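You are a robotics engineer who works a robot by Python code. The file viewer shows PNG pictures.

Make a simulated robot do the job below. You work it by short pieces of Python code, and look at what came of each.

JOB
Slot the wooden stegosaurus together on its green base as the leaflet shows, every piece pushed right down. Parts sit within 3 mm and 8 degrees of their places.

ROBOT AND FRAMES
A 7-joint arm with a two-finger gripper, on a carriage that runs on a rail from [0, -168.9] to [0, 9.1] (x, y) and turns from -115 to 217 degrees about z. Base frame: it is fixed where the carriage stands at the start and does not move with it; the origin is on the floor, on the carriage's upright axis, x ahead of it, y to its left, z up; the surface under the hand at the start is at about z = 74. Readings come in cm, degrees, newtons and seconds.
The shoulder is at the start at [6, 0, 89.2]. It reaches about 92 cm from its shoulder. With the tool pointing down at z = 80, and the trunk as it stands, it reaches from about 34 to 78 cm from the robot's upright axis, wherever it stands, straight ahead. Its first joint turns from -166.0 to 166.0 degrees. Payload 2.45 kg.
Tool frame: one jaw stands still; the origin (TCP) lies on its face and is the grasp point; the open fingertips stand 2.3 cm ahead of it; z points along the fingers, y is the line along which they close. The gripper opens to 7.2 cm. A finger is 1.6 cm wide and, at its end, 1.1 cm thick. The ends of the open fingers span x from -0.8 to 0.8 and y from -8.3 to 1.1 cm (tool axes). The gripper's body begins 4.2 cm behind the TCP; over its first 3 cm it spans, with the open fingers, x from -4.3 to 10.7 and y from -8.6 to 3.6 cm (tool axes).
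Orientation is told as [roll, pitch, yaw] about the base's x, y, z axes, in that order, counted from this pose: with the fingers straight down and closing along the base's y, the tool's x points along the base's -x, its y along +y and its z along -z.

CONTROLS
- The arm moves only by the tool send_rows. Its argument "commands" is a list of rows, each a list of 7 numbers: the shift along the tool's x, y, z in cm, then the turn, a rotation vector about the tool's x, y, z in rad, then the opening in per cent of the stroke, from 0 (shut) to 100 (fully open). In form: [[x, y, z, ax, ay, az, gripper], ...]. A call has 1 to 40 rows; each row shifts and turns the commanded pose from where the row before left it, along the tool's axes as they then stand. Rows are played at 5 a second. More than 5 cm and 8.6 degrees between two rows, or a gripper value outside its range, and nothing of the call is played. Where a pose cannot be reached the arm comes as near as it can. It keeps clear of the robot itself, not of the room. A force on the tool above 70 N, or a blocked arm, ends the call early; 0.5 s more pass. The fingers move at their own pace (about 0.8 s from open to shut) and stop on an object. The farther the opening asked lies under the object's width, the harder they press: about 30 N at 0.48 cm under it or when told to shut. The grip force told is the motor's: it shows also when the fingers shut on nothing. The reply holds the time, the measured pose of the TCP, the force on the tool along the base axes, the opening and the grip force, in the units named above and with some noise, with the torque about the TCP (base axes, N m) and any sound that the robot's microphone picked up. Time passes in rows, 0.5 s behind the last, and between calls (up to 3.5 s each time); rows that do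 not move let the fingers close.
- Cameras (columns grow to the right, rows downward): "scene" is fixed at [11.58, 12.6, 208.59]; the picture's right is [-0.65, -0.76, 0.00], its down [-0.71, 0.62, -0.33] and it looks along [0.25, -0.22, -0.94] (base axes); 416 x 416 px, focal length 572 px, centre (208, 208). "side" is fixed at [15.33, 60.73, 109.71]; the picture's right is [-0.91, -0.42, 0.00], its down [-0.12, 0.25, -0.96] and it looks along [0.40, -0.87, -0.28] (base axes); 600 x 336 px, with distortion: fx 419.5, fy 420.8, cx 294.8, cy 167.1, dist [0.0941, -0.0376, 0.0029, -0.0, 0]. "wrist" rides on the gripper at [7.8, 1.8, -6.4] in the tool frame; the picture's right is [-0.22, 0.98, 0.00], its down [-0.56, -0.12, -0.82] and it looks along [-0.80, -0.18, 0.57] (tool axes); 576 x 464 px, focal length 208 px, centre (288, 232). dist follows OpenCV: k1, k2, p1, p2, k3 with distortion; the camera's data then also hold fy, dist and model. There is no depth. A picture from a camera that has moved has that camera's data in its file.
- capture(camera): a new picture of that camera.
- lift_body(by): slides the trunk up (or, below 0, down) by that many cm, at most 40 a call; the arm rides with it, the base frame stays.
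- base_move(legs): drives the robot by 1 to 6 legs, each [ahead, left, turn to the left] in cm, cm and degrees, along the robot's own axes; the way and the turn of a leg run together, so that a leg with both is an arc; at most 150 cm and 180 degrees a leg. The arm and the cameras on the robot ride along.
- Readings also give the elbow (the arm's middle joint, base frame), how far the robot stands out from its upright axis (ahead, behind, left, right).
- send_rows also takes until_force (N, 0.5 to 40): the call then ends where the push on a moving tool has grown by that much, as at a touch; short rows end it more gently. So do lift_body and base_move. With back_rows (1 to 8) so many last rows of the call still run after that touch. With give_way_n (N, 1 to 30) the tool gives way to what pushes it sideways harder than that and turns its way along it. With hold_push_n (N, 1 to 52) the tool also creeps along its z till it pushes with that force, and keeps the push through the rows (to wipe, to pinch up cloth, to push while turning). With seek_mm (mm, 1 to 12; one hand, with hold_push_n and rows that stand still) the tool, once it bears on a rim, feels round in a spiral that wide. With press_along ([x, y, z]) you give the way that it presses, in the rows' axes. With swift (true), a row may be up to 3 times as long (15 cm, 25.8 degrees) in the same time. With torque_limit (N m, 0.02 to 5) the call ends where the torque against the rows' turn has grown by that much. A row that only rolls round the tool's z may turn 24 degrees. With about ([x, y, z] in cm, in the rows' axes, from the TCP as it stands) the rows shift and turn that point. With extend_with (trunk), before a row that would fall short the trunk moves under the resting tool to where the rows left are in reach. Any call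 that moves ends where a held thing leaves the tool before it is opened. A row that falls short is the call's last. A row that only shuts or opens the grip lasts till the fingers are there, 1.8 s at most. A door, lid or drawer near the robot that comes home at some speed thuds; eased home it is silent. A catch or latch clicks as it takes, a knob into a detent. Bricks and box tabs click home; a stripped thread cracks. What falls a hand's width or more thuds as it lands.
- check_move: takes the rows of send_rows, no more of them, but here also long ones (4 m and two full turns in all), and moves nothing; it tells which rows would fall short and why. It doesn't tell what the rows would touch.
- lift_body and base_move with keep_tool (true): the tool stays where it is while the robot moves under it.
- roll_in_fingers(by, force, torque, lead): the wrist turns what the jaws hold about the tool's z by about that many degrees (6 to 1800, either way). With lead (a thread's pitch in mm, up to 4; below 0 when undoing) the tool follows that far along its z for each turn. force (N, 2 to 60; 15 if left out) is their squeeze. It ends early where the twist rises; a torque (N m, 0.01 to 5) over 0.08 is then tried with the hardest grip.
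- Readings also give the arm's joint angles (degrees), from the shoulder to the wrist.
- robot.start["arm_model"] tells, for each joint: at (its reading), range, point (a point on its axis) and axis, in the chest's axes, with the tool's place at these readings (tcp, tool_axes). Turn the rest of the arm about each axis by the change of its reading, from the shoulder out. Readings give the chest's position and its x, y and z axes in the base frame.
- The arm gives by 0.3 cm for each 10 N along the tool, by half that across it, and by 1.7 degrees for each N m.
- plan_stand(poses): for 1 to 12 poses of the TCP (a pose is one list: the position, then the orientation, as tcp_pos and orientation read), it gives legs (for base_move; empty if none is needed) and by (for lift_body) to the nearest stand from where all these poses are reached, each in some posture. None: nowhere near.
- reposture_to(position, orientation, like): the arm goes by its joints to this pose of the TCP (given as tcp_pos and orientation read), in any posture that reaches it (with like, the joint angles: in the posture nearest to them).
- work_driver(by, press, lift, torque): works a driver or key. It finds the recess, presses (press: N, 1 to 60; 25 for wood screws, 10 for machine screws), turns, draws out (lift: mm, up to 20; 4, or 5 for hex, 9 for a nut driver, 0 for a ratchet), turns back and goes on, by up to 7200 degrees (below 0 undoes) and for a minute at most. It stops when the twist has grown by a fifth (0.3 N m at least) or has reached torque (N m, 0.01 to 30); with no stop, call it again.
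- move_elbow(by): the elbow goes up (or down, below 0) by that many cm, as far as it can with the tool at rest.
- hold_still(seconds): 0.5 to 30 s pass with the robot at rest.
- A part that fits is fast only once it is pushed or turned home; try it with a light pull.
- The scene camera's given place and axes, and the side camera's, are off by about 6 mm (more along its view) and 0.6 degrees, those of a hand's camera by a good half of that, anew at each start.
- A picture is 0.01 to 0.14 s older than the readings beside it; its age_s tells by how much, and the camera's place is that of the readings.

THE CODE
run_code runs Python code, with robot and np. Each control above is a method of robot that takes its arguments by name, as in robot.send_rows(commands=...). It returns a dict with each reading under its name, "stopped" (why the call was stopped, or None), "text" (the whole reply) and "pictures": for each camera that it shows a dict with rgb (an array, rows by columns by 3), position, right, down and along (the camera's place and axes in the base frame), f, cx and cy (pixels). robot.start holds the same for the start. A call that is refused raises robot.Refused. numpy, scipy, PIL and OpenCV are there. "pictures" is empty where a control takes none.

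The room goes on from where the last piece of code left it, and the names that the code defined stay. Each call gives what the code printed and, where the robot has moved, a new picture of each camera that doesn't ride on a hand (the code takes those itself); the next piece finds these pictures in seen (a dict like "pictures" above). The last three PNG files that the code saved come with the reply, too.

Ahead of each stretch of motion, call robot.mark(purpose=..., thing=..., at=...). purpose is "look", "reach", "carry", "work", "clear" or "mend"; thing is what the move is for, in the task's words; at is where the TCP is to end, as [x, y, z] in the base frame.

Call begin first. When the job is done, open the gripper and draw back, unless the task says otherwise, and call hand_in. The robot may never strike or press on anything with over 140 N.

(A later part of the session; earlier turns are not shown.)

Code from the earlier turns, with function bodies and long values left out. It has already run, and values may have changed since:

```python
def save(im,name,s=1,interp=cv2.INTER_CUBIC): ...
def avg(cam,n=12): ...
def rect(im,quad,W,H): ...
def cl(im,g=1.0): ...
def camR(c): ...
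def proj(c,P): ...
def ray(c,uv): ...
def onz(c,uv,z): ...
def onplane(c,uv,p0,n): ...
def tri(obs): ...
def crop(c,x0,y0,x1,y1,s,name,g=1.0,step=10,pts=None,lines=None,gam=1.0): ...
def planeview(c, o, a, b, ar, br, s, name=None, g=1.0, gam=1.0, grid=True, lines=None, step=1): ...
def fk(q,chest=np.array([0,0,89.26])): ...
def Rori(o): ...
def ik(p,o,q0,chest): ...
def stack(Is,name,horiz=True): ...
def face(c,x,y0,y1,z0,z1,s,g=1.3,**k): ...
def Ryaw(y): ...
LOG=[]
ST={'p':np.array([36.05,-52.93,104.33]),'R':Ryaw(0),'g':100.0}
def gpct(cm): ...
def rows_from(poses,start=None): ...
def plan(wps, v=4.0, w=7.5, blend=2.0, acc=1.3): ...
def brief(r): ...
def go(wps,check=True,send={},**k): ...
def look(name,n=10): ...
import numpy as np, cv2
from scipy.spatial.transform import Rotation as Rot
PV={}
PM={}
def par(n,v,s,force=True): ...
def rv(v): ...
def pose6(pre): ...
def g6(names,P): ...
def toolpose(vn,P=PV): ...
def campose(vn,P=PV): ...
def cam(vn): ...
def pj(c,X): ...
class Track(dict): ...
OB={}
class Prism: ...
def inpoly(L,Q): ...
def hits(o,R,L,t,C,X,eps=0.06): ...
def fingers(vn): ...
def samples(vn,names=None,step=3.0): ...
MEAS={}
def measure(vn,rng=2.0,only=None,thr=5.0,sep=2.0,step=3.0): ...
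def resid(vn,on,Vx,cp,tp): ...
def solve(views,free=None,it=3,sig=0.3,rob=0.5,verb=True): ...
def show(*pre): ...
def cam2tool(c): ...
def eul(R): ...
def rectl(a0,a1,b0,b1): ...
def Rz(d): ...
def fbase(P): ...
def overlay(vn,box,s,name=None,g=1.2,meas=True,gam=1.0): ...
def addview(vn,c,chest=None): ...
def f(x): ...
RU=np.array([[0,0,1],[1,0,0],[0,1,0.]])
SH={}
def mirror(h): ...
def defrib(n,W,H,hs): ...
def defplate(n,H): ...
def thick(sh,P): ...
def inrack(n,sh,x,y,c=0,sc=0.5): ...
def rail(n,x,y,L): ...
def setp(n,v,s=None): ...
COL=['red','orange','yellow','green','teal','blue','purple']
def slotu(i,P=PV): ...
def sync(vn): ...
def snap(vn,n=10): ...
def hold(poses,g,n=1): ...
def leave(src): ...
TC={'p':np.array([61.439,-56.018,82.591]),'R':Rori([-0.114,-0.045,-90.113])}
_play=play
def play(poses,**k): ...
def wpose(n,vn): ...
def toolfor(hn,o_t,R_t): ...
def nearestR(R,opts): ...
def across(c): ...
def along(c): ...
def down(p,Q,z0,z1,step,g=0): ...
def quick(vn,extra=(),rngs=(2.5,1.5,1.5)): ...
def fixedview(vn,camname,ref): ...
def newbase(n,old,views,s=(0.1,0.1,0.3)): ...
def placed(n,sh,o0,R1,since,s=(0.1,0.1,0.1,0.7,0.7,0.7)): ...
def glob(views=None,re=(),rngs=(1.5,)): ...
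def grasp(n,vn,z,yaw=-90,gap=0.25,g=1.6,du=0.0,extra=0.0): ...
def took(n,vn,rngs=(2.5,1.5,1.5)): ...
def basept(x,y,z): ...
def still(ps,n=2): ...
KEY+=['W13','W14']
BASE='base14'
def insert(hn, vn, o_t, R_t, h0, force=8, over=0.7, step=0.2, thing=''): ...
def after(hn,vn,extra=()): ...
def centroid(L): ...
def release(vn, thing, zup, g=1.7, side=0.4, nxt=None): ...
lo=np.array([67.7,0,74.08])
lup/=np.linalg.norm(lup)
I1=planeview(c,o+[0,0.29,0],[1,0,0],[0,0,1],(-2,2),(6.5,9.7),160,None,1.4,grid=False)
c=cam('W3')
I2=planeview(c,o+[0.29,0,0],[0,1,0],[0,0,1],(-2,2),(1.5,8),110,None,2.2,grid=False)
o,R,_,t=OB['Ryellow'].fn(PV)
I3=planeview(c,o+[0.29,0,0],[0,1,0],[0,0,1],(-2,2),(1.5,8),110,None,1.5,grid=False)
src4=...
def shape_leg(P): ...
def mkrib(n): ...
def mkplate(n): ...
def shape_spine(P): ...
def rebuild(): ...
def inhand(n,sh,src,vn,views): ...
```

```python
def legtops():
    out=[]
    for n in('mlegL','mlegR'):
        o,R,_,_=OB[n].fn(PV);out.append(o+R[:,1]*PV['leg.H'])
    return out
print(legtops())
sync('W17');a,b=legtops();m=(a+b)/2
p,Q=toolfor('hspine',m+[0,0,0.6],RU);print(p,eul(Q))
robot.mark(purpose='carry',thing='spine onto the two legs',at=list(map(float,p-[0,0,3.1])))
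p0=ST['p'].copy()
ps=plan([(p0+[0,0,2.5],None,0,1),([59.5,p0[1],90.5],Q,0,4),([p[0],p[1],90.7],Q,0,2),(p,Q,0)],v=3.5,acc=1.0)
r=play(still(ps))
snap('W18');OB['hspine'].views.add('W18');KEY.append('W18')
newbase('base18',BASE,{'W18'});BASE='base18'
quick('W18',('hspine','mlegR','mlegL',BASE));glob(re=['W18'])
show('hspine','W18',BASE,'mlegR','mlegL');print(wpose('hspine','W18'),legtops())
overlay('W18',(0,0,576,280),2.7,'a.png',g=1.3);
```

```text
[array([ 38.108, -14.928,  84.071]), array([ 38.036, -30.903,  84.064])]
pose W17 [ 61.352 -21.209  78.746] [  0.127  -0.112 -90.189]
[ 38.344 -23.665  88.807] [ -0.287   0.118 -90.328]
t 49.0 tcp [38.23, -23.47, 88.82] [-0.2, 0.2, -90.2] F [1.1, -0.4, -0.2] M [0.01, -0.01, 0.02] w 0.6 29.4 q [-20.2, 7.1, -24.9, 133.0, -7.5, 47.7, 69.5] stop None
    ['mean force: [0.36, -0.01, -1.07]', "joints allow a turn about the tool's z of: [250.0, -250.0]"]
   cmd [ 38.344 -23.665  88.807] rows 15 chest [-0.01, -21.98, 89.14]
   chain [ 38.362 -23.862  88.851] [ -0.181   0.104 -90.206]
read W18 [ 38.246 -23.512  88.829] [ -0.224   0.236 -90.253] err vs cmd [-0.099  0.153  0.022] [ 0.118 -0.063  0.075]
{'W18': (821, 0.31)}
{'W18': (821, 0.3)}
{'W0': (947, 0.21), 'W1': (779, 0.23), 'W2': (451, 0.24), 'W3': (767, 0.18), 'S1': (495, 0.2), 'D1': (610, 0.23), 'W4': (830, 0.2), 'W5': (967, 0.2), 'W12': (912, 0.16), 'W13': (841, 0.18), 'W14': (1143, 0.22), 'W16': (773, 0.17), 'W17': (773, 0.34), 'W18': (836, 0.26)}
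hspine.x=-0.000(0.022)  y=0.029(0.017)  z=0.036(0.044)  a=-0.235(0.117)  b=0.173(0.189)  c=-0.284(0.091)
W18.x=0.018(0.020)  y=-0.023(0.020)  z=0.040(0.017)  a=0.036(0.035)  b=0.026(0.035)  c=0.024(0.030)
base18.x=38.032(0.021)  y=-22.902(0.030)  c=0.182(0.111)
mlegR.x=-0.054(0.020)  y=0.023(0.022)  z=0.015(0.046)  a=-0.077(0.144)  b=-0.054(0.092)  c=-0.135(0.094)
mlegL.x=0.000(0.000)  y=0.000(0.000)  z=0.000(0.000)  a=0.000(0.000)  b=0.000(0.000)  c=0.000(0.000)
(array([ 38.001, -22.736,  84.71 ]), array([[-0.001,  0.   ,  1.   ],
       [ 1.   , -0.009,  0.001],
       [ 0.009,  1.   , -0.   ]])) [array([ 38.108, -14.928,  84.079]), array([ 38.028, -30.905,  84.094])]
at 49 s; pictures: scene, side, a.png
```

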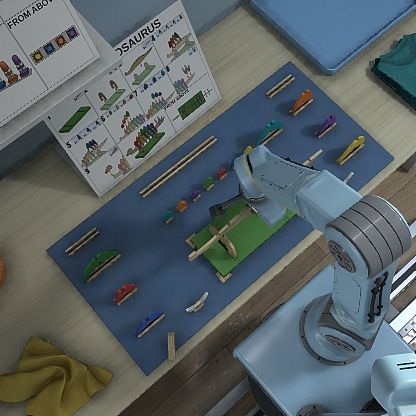

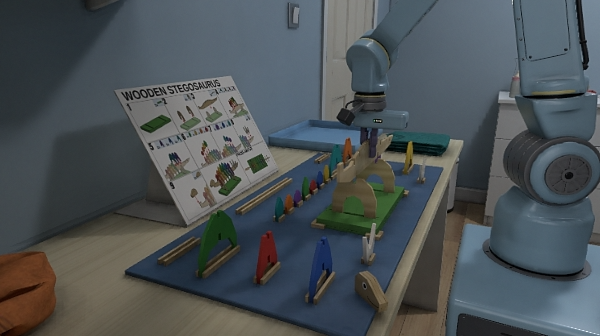

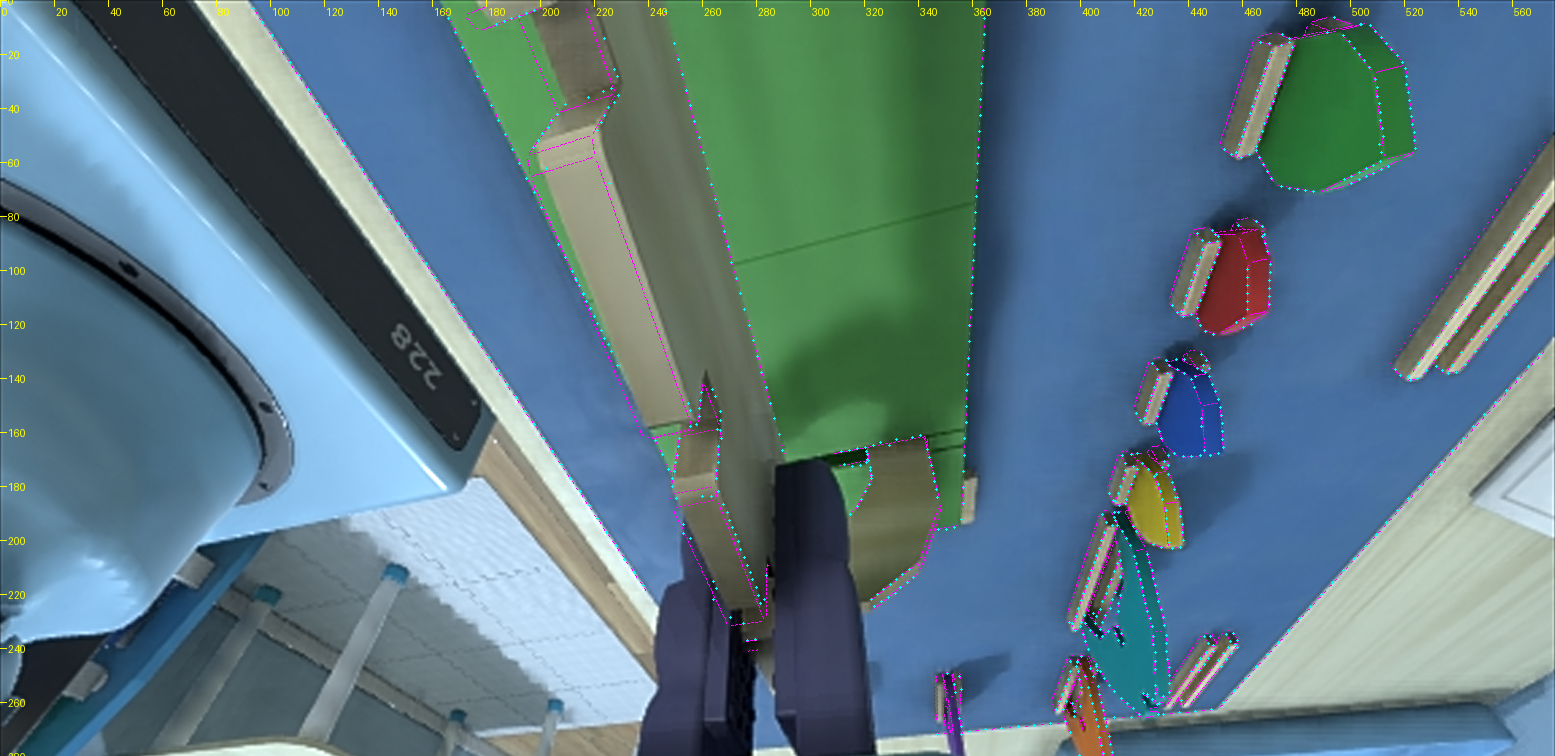

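```python
def rehand(n,old,views,s=(0.15,0.03,0.15,0.2,1.5,0.15)):
    o0,R1,_,_=OB[old].fn(PV);sh=OB[old].sh;OB[old].views-=set(views)
    for k,ss in zip('xyzabc',s): par(n+'.'+k,0,ss)
    names=pose6(n)
    def f(P):
        t,A=g6(names,P);pv=np.array([0,o0[1],1.0]);return pv+A@(o0-pv)+t,A@R1,SH[sh](P),thick(sh,P)
    ob=Prism(n,f,views=set(views),tool=True);ob.sh=sh;return ob
OB['hspine'].views.discard('W18');glob(re=['W17'])
rehand('hspine2','hspine',['W18'])
quick('W18',('hspine2',),(6,5,4,3,2,1.5));glob(re=['W18'])
show('hspine','hspine2','W18',BASE,'mlegR');print(wpose('hspine2','W18'),legtops())
overlay('W18',(150,0,400,280),3.6,'a.png',g=1.4)
fixedview('D18','side','D1');fixedview('S18','scene','S1')
def wire(vn,names,wv,box,s,name,g=1.6):
    c=cam(vn);L=[]
    for n in names:
        V=OB[n].world(wv);L+=[proj(c,V[[i,j]]) for i,j in OB[n].E[0::3]]+[proj(c,V[[i,j]]) for i,j in OB[n].E[1::3]]
    return crop(c,*box,s,name,g,lines=L)
wire('D18',['hspine2','mlegL'],'W18',(320,125,410,225),10,'b.png');wire('S18',['hspine2','mlegL'],'W18',(180,140,330,270),8,'c.png',1.3);
```

```text
{'W0': (947, 0.21), 'W1': (779, 0.23), 'W2': (451, 0.23), 'W3': (767, 0.17), 'S1': (495, 0.2), 'D1': (610, 0.22), 'W4': (830, 0.2), 'W5': (967, 0.2), 'W12': (912, 0.16), 'W13': (841, 0.18), 'W14': (1143, 0.22), 'W16': (773, 0.17), 'W17': (747, 0.25), 'W18': (709, 0.22)}
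{'W18': (935, 0.24)}
{'W0': (947, 0.21), 'W1': (779, 0.22), 'W2': (451, 0.24), 'W3': (767, 0.18), 'S1': (495, 0.19), 'D1': (610, 0.23), 'W4': (830, 0.2), 'W5': (967, 0.2), 'W12': (912, 0.16), 'W13': (841, 0.18), 'W14': (1143, 0.21), 'W16': (773, 0.17), 'W17': (747, 0.21), 'W18': (935, 0.23)}
hspine.x=-0.017(0.021)  y=0.017(0.016)  z=-0.014(0.042)  a=-0.247(0.157)  b=-0.205(0.190)  c=-0.304(0.088)
hspine2.x=-0.012(0.023)  y=0.001(0.015)  z=0.262(0.043)  a=0.102(0.125)  b=-0.272(0.249)  c=0.015(0.089)
W18.x=0.016(0.020)  y=-0.023(0.020)  z=0.038(0.017)  a=0.035(0.035)  b=0.023(0.034)  c=0.026(0.029)
base18.x=38.033(0.021)  y=-22.900(0.029)  c=0.173(0.113)
mlegR.x=-0.053(0.019)  y=0.024(0.021)  z=0.007(0.045)  a=-0.099(0.143)  b=-0.043(0.093)  c=-0.144(0.093)
(array([ 37.988, -22.789,  84.467]), array([[-0.001,  0.001,  1.   ],
       [ 1.   ,  0.001,  0.001],
       [-0.001,  1.   , -0.001]])) [array([ 38.108, -14.928,  84.081]), array([ 38.03 , -30.901,  84.088])]
at 49 s; pictures: a.png, b.png, c.png
```

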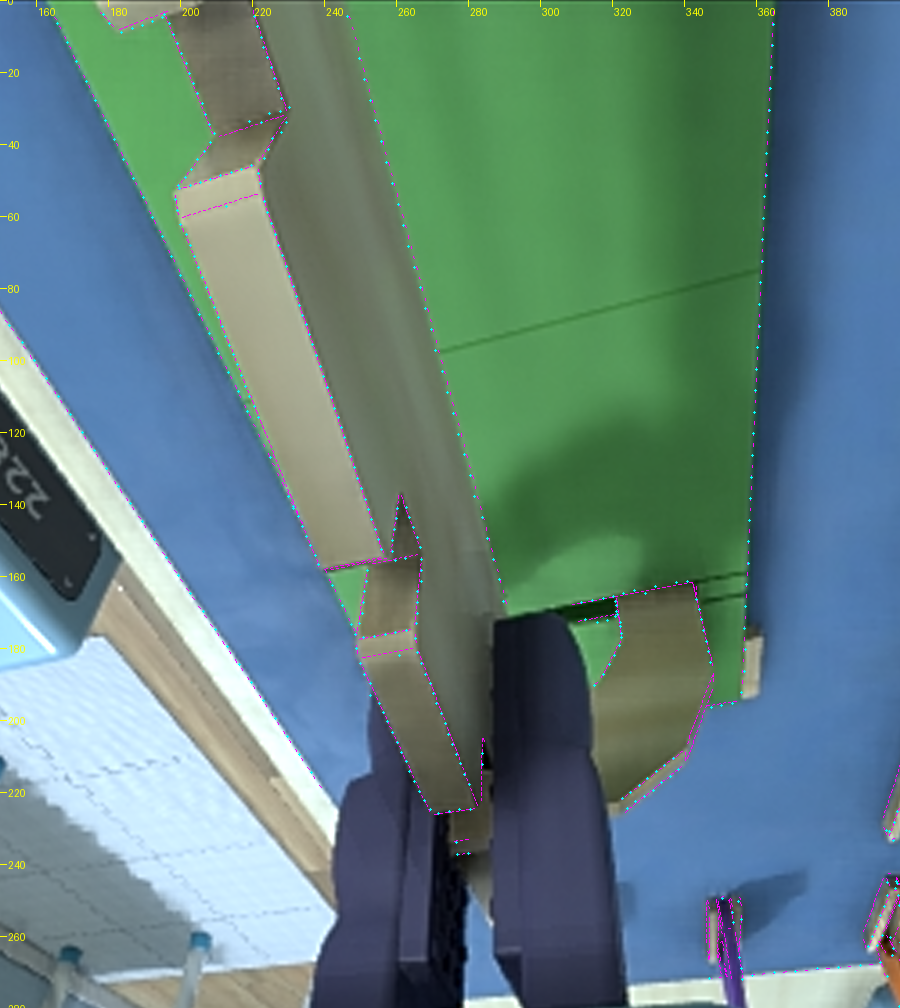

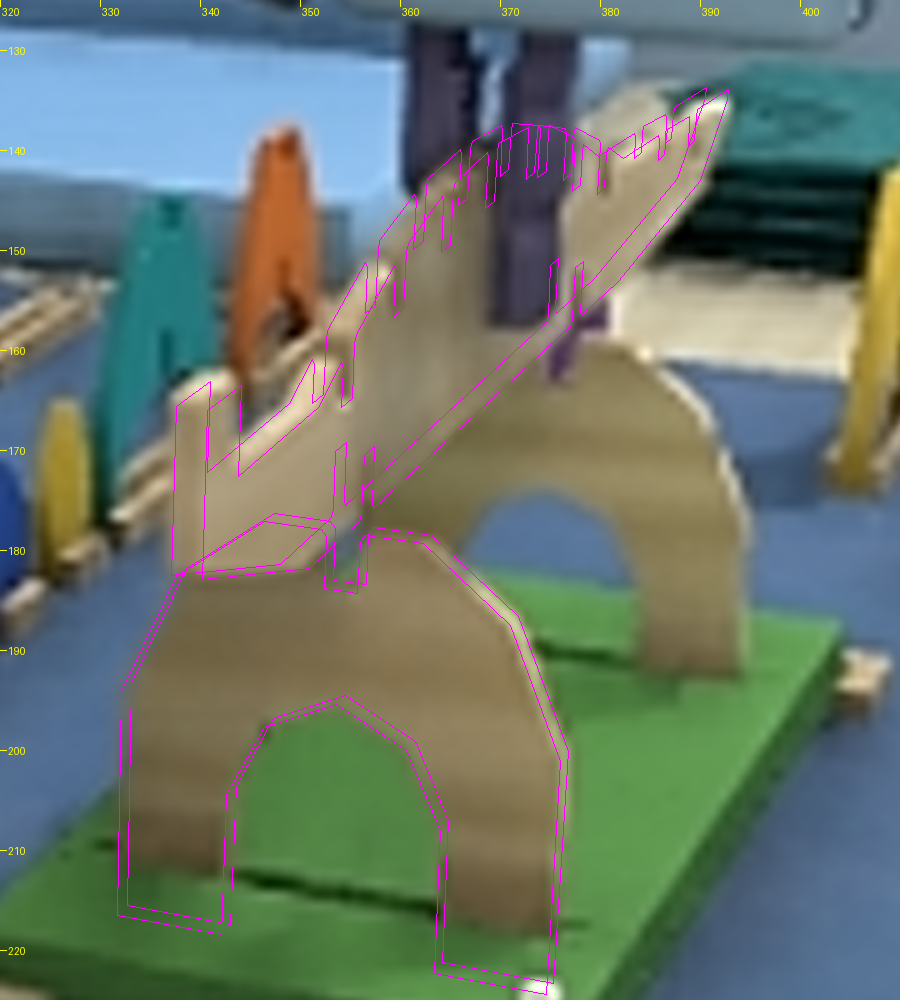

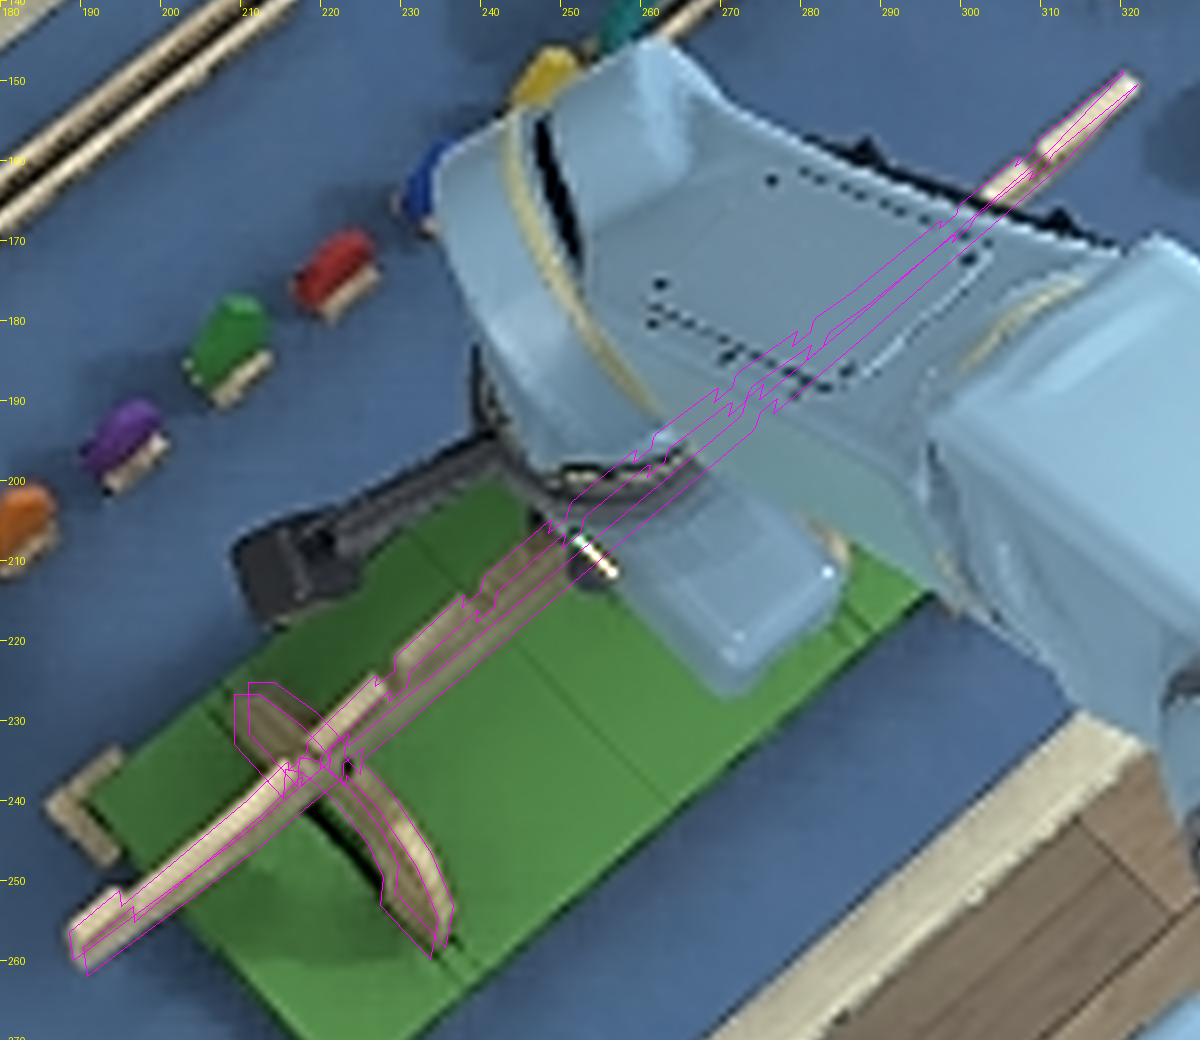

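```python
def halfrot(R_t,R_now,k=0.6):
    return rv(k*Rot.from_matrix(R_t@R_now.T).as_rotvec())@R_now
o,R=wpose('hspine2','W18')
r=insert('hspine2','W18',np.array([38.05,-22.915,81.58]),halfrot(Rz(-0.05)@RU,R),2.75,force=10,over=0.8,thing='press the spine down into both legs')
o,R=after('hspine2','W19',('hspine2','mlegR'))
overlay('W19',(150,0,400,280),3.6,'a.png',g=1.4)
fixedview('D19','side','D1');wire('D19',['hspine2','mlegL'],'W19',(320,135,410,225),10,'b.png');
```

```text
pose W18 [ 38.261 -23.535  88.867] [ -0.247   0.272 -90.227]
to [ 38.32  -23.664  85.98 ] [ -0.223   0.312 -90.286] shift [ 0.059 -0.129 -2.887] [ 0.04  -0.024 -0.059]
t 51.8 tcp [38.37, -23.96, 87.25] [-0.2, 0.1, -90.2] F [-0.8, 0.4, -0.2] M [-0.12, 0.01, 0.02] w 0.6 29.8 q [-19.1, 9.2, -24.8, 134.1, -5.0, 44.0, 68.3] stop stopped in row 11: the force on the tool changed by as much as was asked; the commanded pose now lies on the row's line, as far along as the tool got
    ["joints allow a turn about the tool's z of: [250.0, -250.0]", "stopped in row 11: the force on the tool changed by as much as was asked; the commanded pose now lies on the row's line, as far along as the tool got"]
   cmd [ 38.37 -23.96  87.25] rows 19 chest [-0.01, -21.98, 89.13]
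   chain [ 38.37 -23.96  87.25] [ -0.2   0.1 -90.2]
height over seat 1.2703506565647444
read W19 [ 38.398 -23.951  87.231] [ -0.164   0.066 -90.226] err vs cmd [ 0.028  0.009 -0.019] [-0.034 -0.036 -0.026]
{'W19': (984, 0.26)}
{'W19': (979, 0.26)}
part at [ 38.102 -23.203  82.863] 
 [[-0.002 -0.     1.   ]
 [ 1.     0.011  0.002]
 [-0.011  1.     0.   ]]
at 52 s; pictures: scene, side, a.png, b.png
```

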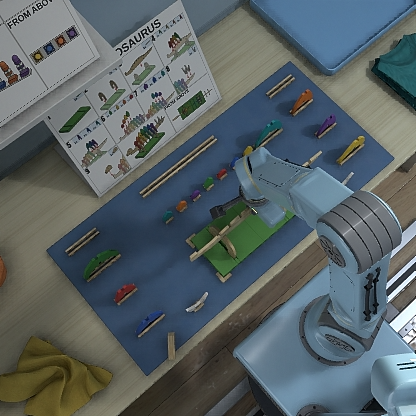

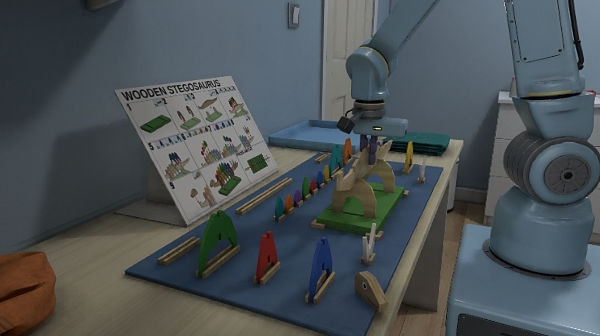

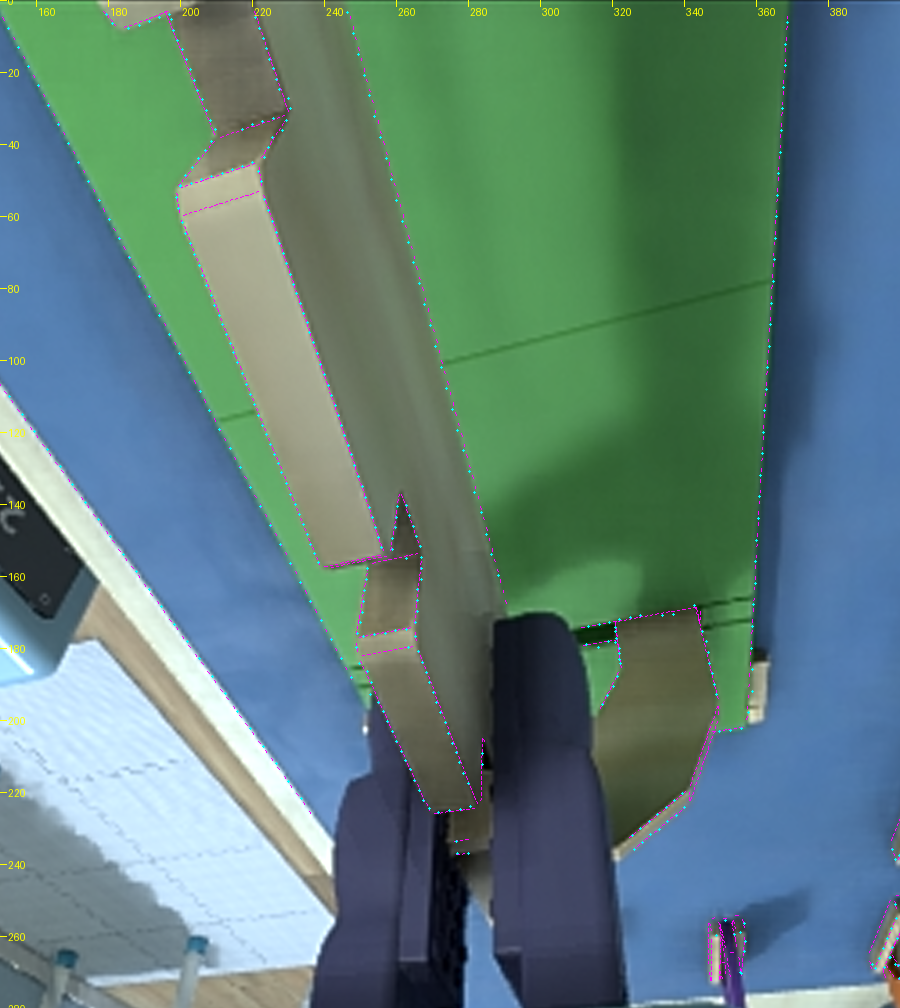

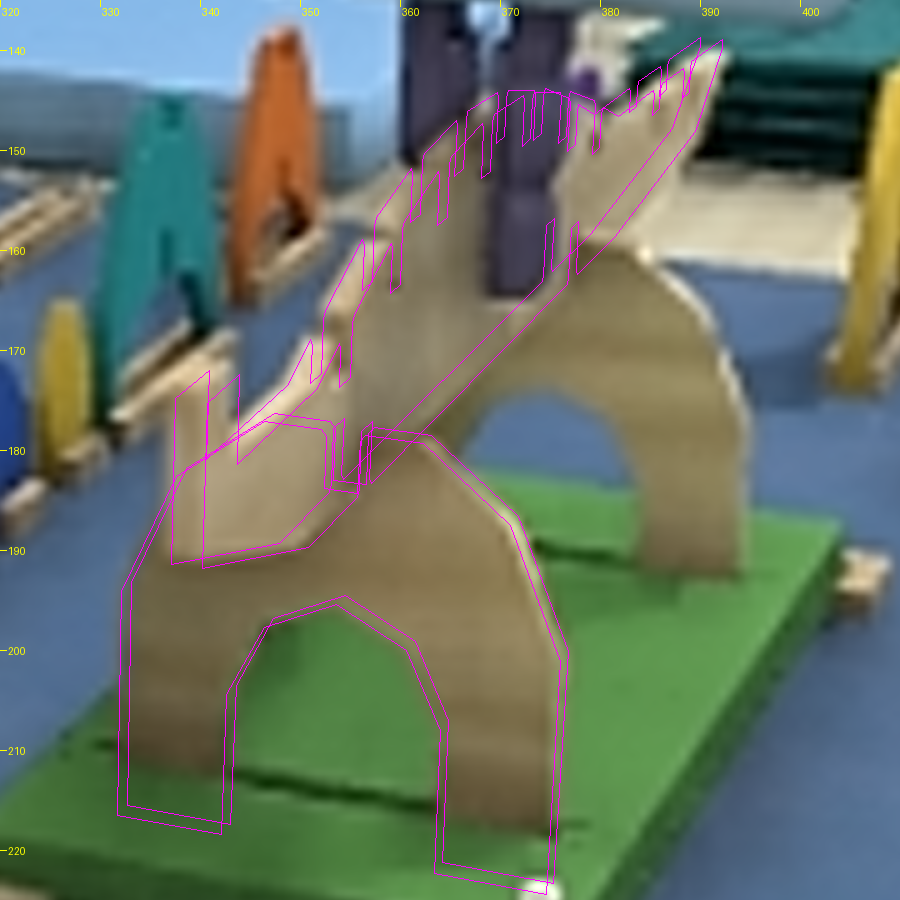

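```python
show('mlegR');print(legtops())
TC['p']=np.array([38.42,-23.99,87.25]);TC['R']=Rori([-0.14,0.08,-90.265])
def play(poses,**k):
    rows=rows_from(poses);p,R=TC['p'],TC['R'];zs=[]
    for w_ in rows: p=p+R@np.array(w_[:3]);R=R@rv(w_[3:6]);zs.append((p,R))
    zoff=TC['p'][2]-ST['p'][2];r=_play(poses,**k)
    if r['stopped']:
        import re
        m=re.search(r'row (\d+)',r['stopped']);p,R=zs[int(m.group(1))-1] if m else zs[-1];p=np.array([p[0],p[1],r['tcp_pos'][2]])
    TC['p'],TC['R']=p,R;LOG[-1]=LOG[-1]+(p.copy(),R.copy())
    print('   chain',TC['p'],eul(TC['R']),'err',np.array(r['tcp_pos'])-p);return r
sync('W19');p=ST['p'];Q=ST['R']
robot.mark(purpose='mend',thing='spine slots over the legs',at=list(map(float,p+[-0.04,0.3,0.3])))
r=play([(p+[0,0,0.3],Q,0),(p+[-0.03,0.2,0.42],Q,0),(p+[-0.04,0.31,0.35],Q,0),(p+[-0.04,0.31,0.25],Q,0)])
o,R=after('hspine2','W20',('hspine2','mlegR'));print(legtops())
```

```text
mlegR.x=-0.070(0.023)  y=-0.012(0.069)  z=-0.005(0.069)  a=-0.362(0.559)  b=0.075(0.455)  c=0.050(0.655)
[array([ 38.108, -14.928,  84.081]), array([ 38.032, -30.896,  84.076])]
pose W19 [ 38.371 -23.9    87.266] [ -0.208   0.153 -90.198]
t 53.0 tcp [38.31, -23.63, 87.43] [-0.2, 0.2, -90.2] F [-0.1, -0.2, -0.6] M [-0.01, 0.01, 0.02] w 0.6 29.9 q [-19.5, 8.8, -24.6, 134.0, -5.2, 44.5, 68.8] stop None
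    ["joints allow a turn about the tool's z of: [250.0, -250.0]"]
   cmd [ 38.331 -23.59   87.516] rows 4 chest [-0.01, -21.98, 89.14]
   chain [ 38.38 -23.68  87.5 ] [ -0.14    0.08  -90.265] err [-0.07  0.05 -0.07]
read W20 [ 38.355 -23.615  87.451] [ -0.152   0.242 -90.215] err vs cmd [ 0.024 -0.025 -0.065] [ 0.089 -0.056 -0.017]
{'W20': (951, 0.26)}
{'W20': (953, 0.26)}
part at [ 38.086 -22.885  83.097] 
 [[-0.002 -0.001  1.   ]
 [ 1.     0.008  0.002]
 [-0.008  1.     0.001]]
[array([ 38.108, -14.928,  84.081]), array([ 38.075, -30.912,  84.076])]
at 53 s; pictures: scene, side
```

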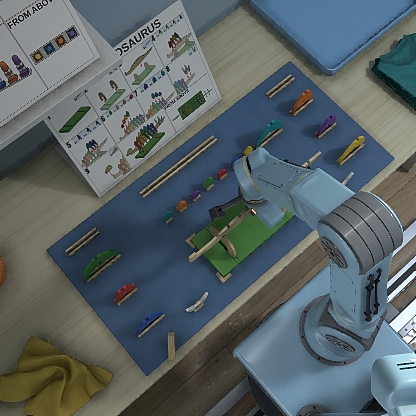

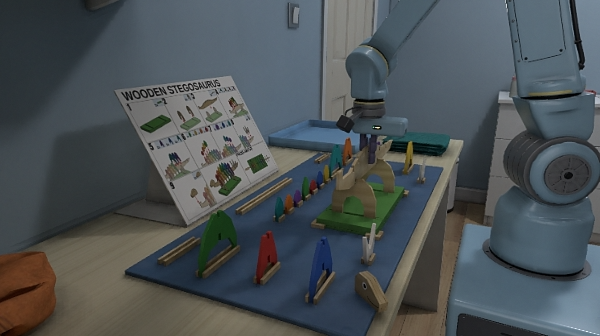

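```python
sync('W20');p=ST['p'].copy();Q=ST['R']
robot.mark(purpose='work',thing='press the spine down into both legs',at=[38.33,-23.62,85.95])
r=play(down(p+[-0.01,-0.01,0],Q,p[2],p[2]-2.4,0.2),until_force=12)
o,R=after('hspine2','W21',('hspine2','mlegR'));print(legtops())
fixedview('D21','side','D1');wire('D21',['hspine2','mlegL'],'W21',(320,135,410,225),10,'b.png');
```

```text
pose W20 [ 38.351 -23.598  87.5  ] [ -0.2     0.295 -90.211]
t 55.7 tcp [38.36, -23.65, 86.06] [-0.1, 0.1, -90.2] F [0.7, -0.7, 0.3] M [-0.11, -0.03, 0.01] w 0.6 29.3 q [-18.8, 10.7, -24.2, 135.2, -2.9, 41.2, 68.2] stop stopped in row 11: the force on the tool changed by as much as was asked; the commanded pose now lies on the row's line, as far along as the tool got
    ["joints allow a turn about the tool's z of: [250.0, -300.0]", "stopped in row 11: the force on the tool changed by as much as was asked; the commanded pose now lies on the row's line, as far along as the tool got"]
   cmd [ 38.36 -23.65  86.06] rows 12 chest [-0.01, -21.98, 89.13]
   chain [ 38.372 -23.698  86.06 ] [ -0.14    0.08  -90.265] err [-0.012  0.048  0.   ]
read W21 [ 38.344 -23.641  86.041] [ -0.147   0.096 -90.249] err vs cmd [-0.016  0.009 -0.019] [-0.003  0.047 -0.049]
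{'W21': (964, 0.29)}
{'W21': (965, 0.29)}
part at [ 38.078 -22.947  81.639] 
 [[-0.002  0.     1.   ]
 [ 1.     0.013  0.002]
 [-0.013  1.    -0.001]]
[array([ 38.108, -14.928,  84.081]), array([ 38.013, -30.926,  84.068])]
at 56 s; pictures: scene, side, b.png
```

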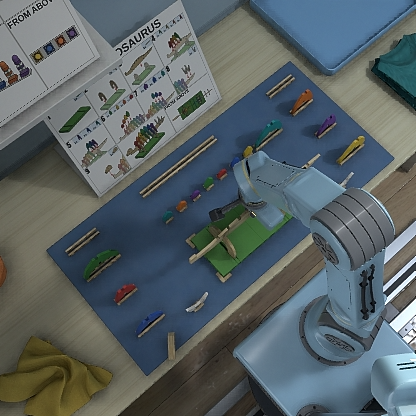

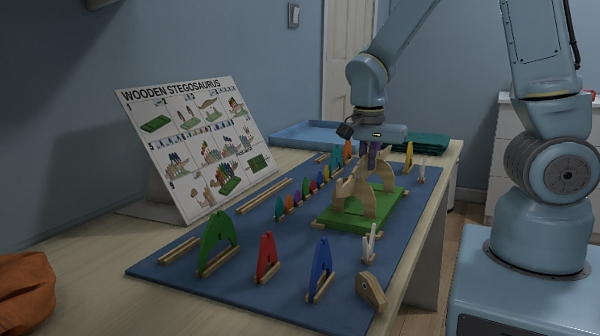

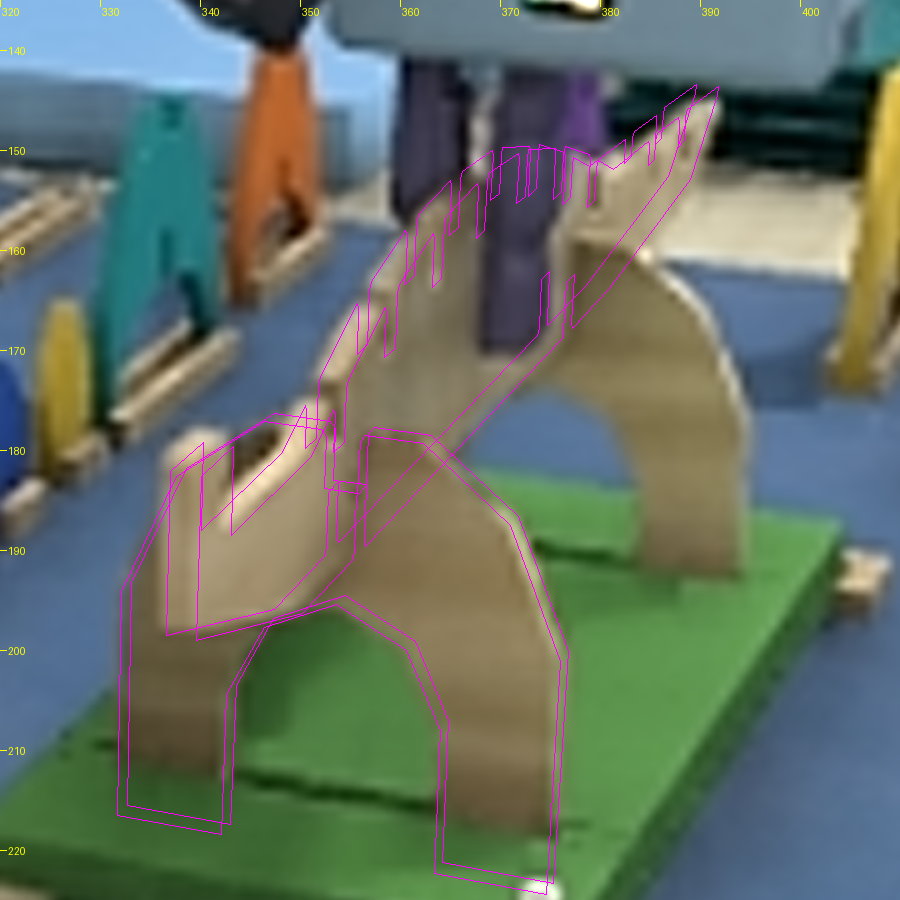

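```python
r=release('W21','spine',90.8)
def hover_over(n,yaw=-90,clear=1.6,zt=None,gap=0.4,g=2.0,thing='',zgrasp=None,first=None):
    o,R,L,t=OB[n].fn(PV);top=o[2]+max(w for u,w in L[0]);Q=Ryaw(yaw);p=o+Q[:,1]*(t/2+gap);p[2]=top+2.3+clear
    robot.mark(purpose='reach',thing=thing,at=list(map(float,[*(o+Q[:,1]*t/2)[:2],zgrasp or top+0.3])))
    p0=ST['p'].copy();zt=zt or max(p0[2]+1.0,p[2]+3)
    d=(p-p0)*[1,1,0];d/=np.linalg.norm(d)
    wp=[(np.array([*(p0+d*0.6)[:2],zt]),None,None,max(1.0,zt-p0[2]-0.3))]+(first or [])+[(np.array([p[0],p[1],max(p[2]+3.5,zt-2) if first is None else first[-1][0][2]]),Q,gpct(g),4),(p,Q,None)]
    ps=still(plan(wp),1);c=robot.check_move(commands=rows_from(ps))['text']
    if c!='every row is in reach': print('CHECK',c);return None
    return play(ps)
r=hover_over('Rgreen',thing='green rib')
snap('W22');KEY.append('W22')
placed('mspine','spine',[38.06,-22.94,81.68],RU,{'W22'},s=(0.1,0.15,0.05,0.2,1.0,0.4))
quick('W22',('Rgreen','sRgreen'));glob(re=['W22']);show('Rgreen','sRgreen','W22')
overlay('W22',(0,0,576,280),2.7,'a.png',g=1.4)
fixedview('D22','side','D1');fixedview('S22','scene','S1');overlay('D22',(320,135,410,235),9,'b.png',g=1.7);
```

```text
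pose W21 [ 38.355 -23.63   86.045] [ -0.195   0.154 -90.189]
t 57.3 tcp [38.81, -23.64, 90.86] [-0.1, 0.1, -90.2] F [0.3, -0.2, 0.3] M [-0.04, -0.01, 0.02] w 1.69 0.0 q [-20.4, 5.4, -24.9, 130.4, -10.4, 52.3, 69.5] stop None
    ["joints allow a turn about the tool's z of: [250.0, -240.0]"]
   cmd [ 38.755 -23.632  90.8  ] rows 5 chest [-0.02, -21.98, 89.14]
   chain [ 38.768 -23.694  90.815] [ -0.14    0.08  -90.265] err [0.042 0.054 0.045]
t 60.5 tcp [53.68, 10.11, 87.31] [0.0, 0.2, -89.9] F [-0.7, -0.1, 0.0] M [0.0, -0.01, 0.0] w 2.01 0.1 q [-41.5, 38.2, -12.5, 83.5, -10.0, 69.7, 97.6] stop None
    ["joints allow a turn about the tool's z of: [170.0, -300.0]"]
   cmd [53.72  10.091 87.462] rows 14 chest [-0.01, -21.98, 89.14]
   chain [53.781 10.005 87.448] [  0.054  -0.074 -90.076] err [-0.101  0.105 -0.138]
read W22 [53.755 10.066 87.329] [ -0.083   0.166 -89.924] err vs cmd [ 0.035 -0.026 -0.133] [0.166 0.083 0.077]
{'W22': (841, 0.2)}
{'W22': (842, 0.2)}
{'W0': (947, 0.21), 'W1': (779, 0.22), 'W2': (451, 0.23), 'W3': (767, 0.18), 'S1': (495, 0.19), 'D1': (610, 0.23), 'W4': (830, 0.2), 'W5': (967, 0.2), 'W12': (912, 0.18), 'W13': (841, 0.21), 'W14': (1143, 0.22), 'W16': (773, 0.18), 'W17': (747, 0.21), 'W18': (935, 0.25), 'W22': (840, 0.18)}
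Rgreen.x=53.032(0.025)  y=10.084(0.027)  c=0.060(0.087)  b=-0.021(0.076)
sRgreen.W=4.983(0.010)  H=8.940(0.015)  hs=5.293(0.034)  b1=3.975(0.019)  b2u=2.861(0.021)  b2w=3.457(0.023)  b3u=3.825(0.048)  o0u=4.769(0.011)  o1w=2.939(0.029)  o2u=3.475(0.017)  o2w=6.573(0.029)  o3u=1.085(0.009)  d=0.911(0.014)
W22.x=0.022(0.020)  y=0.013(0.020)  z=0.010(0.016)  a=-0.055(0.040)  b=0.036(0.034)  c=-0.032(0.028)
at 61 s; pictures: scene, side, a.png, b.png
```

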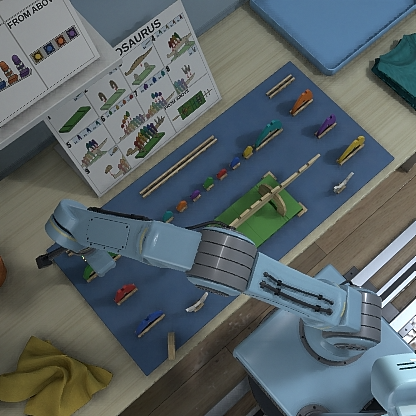

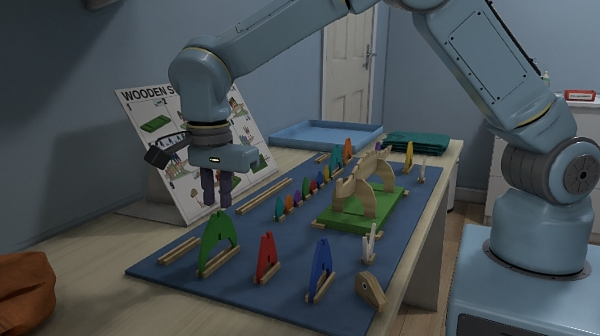

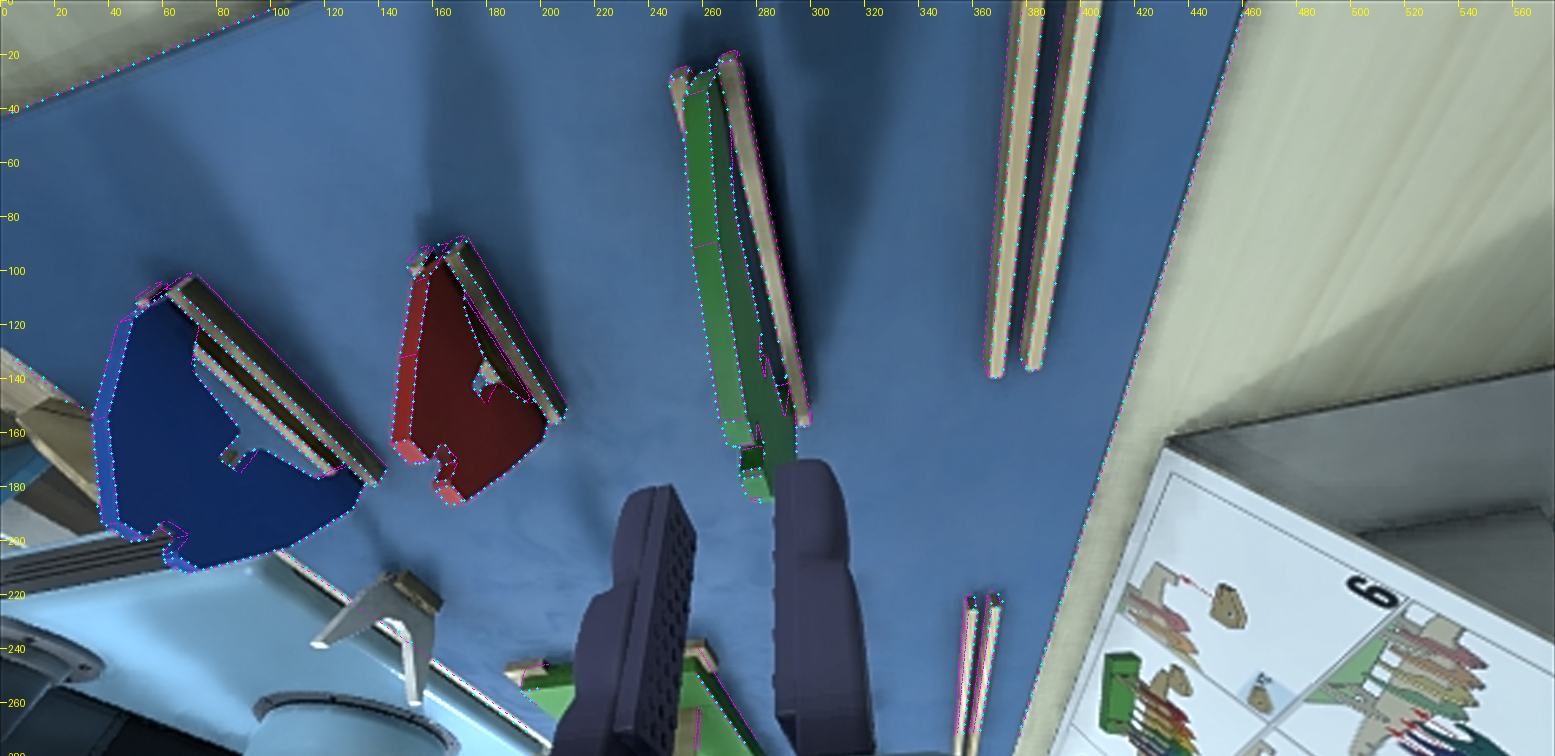

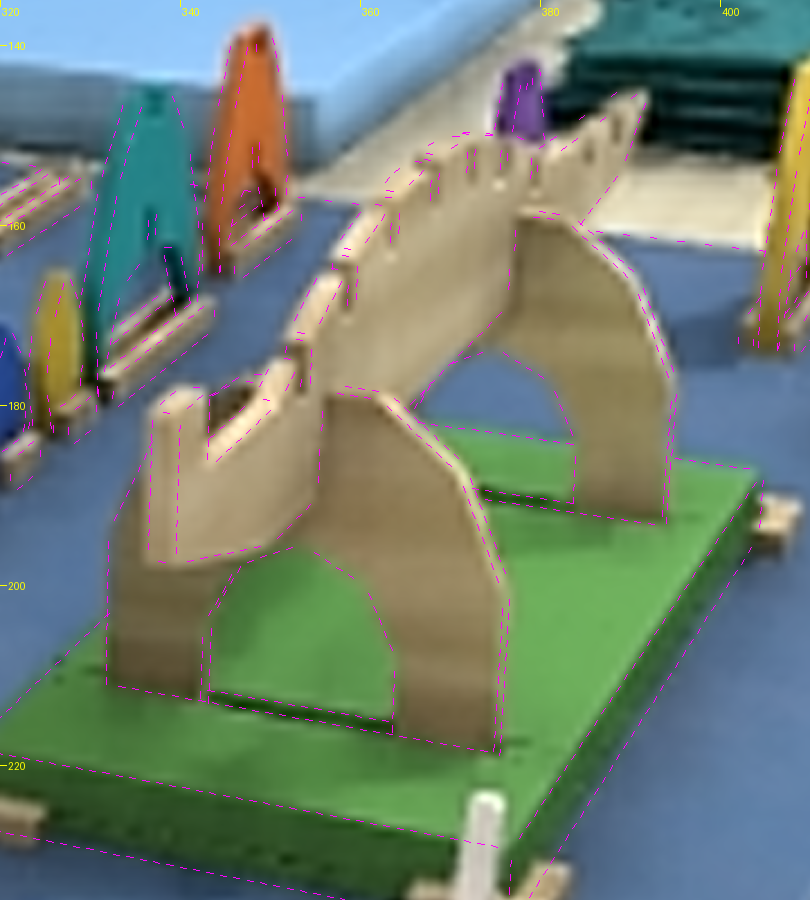

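```python
def top_of(n):
    o,R,L,t=OB[n].fn(PV);return o[2]+max(w for u,w in L[0])
def spinept(u,w):
    o,R,_,_=OB['mspine'].fn(PV);return o+R[:,0]*u+R[:,1]*w,R
def ribseat(col,Rnow):
    i=COL.index(col);p,R=spinept(slotu(i),PV['sp.f%d'%i]);c=np.degrees(np.arctan2(-R[0,0],R[1,0]))
    Rt=nearestR(Rnow,across(c));return p-[0,0,PV['sR'+col+'.hs']],Rt
def carry(hn,vn,o_t,R_t,hov,zt,thing,seat=None,via=None,lift=2.5,nst=2):
    sync(vn);p,Q=toolfor(hn,o_t+[0,0,hov],R_t);p0=ST['p'].copy()
    robot.mark(purpose='carry',thing=thing,at=list(map(float,p-[0,0,hov])))
    d=(p-p0)*[1,1,0];d/=np.linalg.norm(d)
    wp=[(p0+[0,0,lift],None,0,1)]+(via or [(np.array([*(p0+d*1.5)[:2],zt]),None,0,min(6,zt-p0[2]-lift))])+[(np.array([p[0],p[1],zt]),Q,0,min(3,(zt-p[2])*0.45)),(p,Q,0)]
    ps=still(plan(wp),nst);c=robot.check_move(commands=rows_from(ps))['text']
    if c!='every row is in reach': print('CHECK',c);return None
    return play(ps)
def reprior(n):
    for k in pose6(n): PM[k]=PV[k]
r=grasp('Rgreen','W22',top_of('Rgreen')+0.3)
took('Rgreen','W23')
o,R=wpose('hRgreen','W23');o_t,R_t=ribseat('green',Rz(90)@R);print(o_t)
r=carry('hRgreen','W23',o_t,R_t,2.8,98.5,'green rib to the middle slot of the spine')
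snap('W24');OB['hRgreen'].views.add('W24')
quick('W24',('hRgreen','mspine','mlegL','mlegR',BASE),(4,3,2,1.5))
show('hRgreen','mspine','W24');print(wpose('hRgreen','W24'),ribseat('green',R_t)[0])
overlay('W24',(0,0,576,280),2.7,'a.png',g=1.3);
```

```text
pose W22 [53.777 10.079 87.339] [ -0.119   0.111 -89.955]
t 62.4 tcp [53.33, 10.2, 83.96] [0.1, -0.1, -89.9] F [-0.6, 0.4, 0.2] M [-0.01, 0.0, -0.01] w 0.62 29.8 q [-42.1, 39.9, -12.4, 86.8, -7.7, 63.5, 99.6] stop None
    ["joints allow a turn about the tool's z of: [170.0, -310.0]"]
   cmd [53.326 10.084 83.863] rows 5 chest [-0.01, -21.98, 89.14]
   chain [53.341 10.001 83.971] [  0.174  -0.185 -90.121] err [-0.011  0.199 -0.011]
read W23 [53.288 10.165 83.968] [  0.17   -0.159 -89.896] err vs cmd [-0.039  0.081  0.104] [-0.159 -0.17   0.105]
{'W23': (938, 0.2)}
{'W23': (938, 0.19)}
in hand [ 0.006 -0.259  9.326] moved [ 0.065  0.007 -0.014] [ 0.219 -0.303  0.384]
hRgreen.x=0.026(0.027)  y=0.012(0.009)  z=-0.017(0.032)  a=-0.091(0.090)  b=0.235(0.177)  c=-0.351(0.109)
[ 38.06  -22.94   80.841]
pose W23 [53.319 10.115 83.937] [  0.235  -0.174 -89.909]
t 66.7 tcp [37.88, -22.69, 92.88] [0.1, -0.2, -0.5] F [0.2, -0.8, 0.5] M [-0.01, 0.02, 0.01] w 0.62 29.6 q [-14.2, 1.7, -15.8, 129.8, -14.3, 56.5, -16.6] stop None
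    ['mean force: [0.34, -0.2, 0.25]', "joints allow a turn about the tool's z of: [190.0, -150.0]"]
   cmd [ 38.003 -22.666  92.967] rows 21 chest [-0.01, -21.98, 89.14]
   chain [ 37.914 -22.721  93.023] [-0.101 -0.333 -0.564] err [-0.034  0.031 -0.143]
read W24 [ 37.887 -22.696  92.913] [ 0.091 -0.195 -0.539] err vs cmd [-0.117 -0.03  -0.054] [ 0.181  0.198 -0.187]
{'W24': (1606, 0.23)}
hRgreen.x=0.048(0.024)  y=0.024(0.008)  z=-0.052(0.027)  a=0.105(0.075)  b=-0.000(0.156)  c=-0.249(0.100)
mspine.x=0.016(0.009)  y=0.036(0.011)  z=-0.083(0.011)  a=-0.067(0.034)  b=-0.373(0.086)  c=-0.208(0.022)
W24.x=-0.031(0.012)  y=-0.006(0.013)  z=0.023(0.009)  a=-0.007(0.017)  b=-0.040(0.032)  c=-0.017(0.015)
(array([ 37.897, -22.964,  83.645]), array([[-1.   , -0.001,  0.005],
       [ 0.005,  0.   ,  1.   ],
       [-0.001,  1.   , -0.   ]])) [ 38.047 -22.898  80.758]
at 67 s; pictures: scene, side, a.png
```

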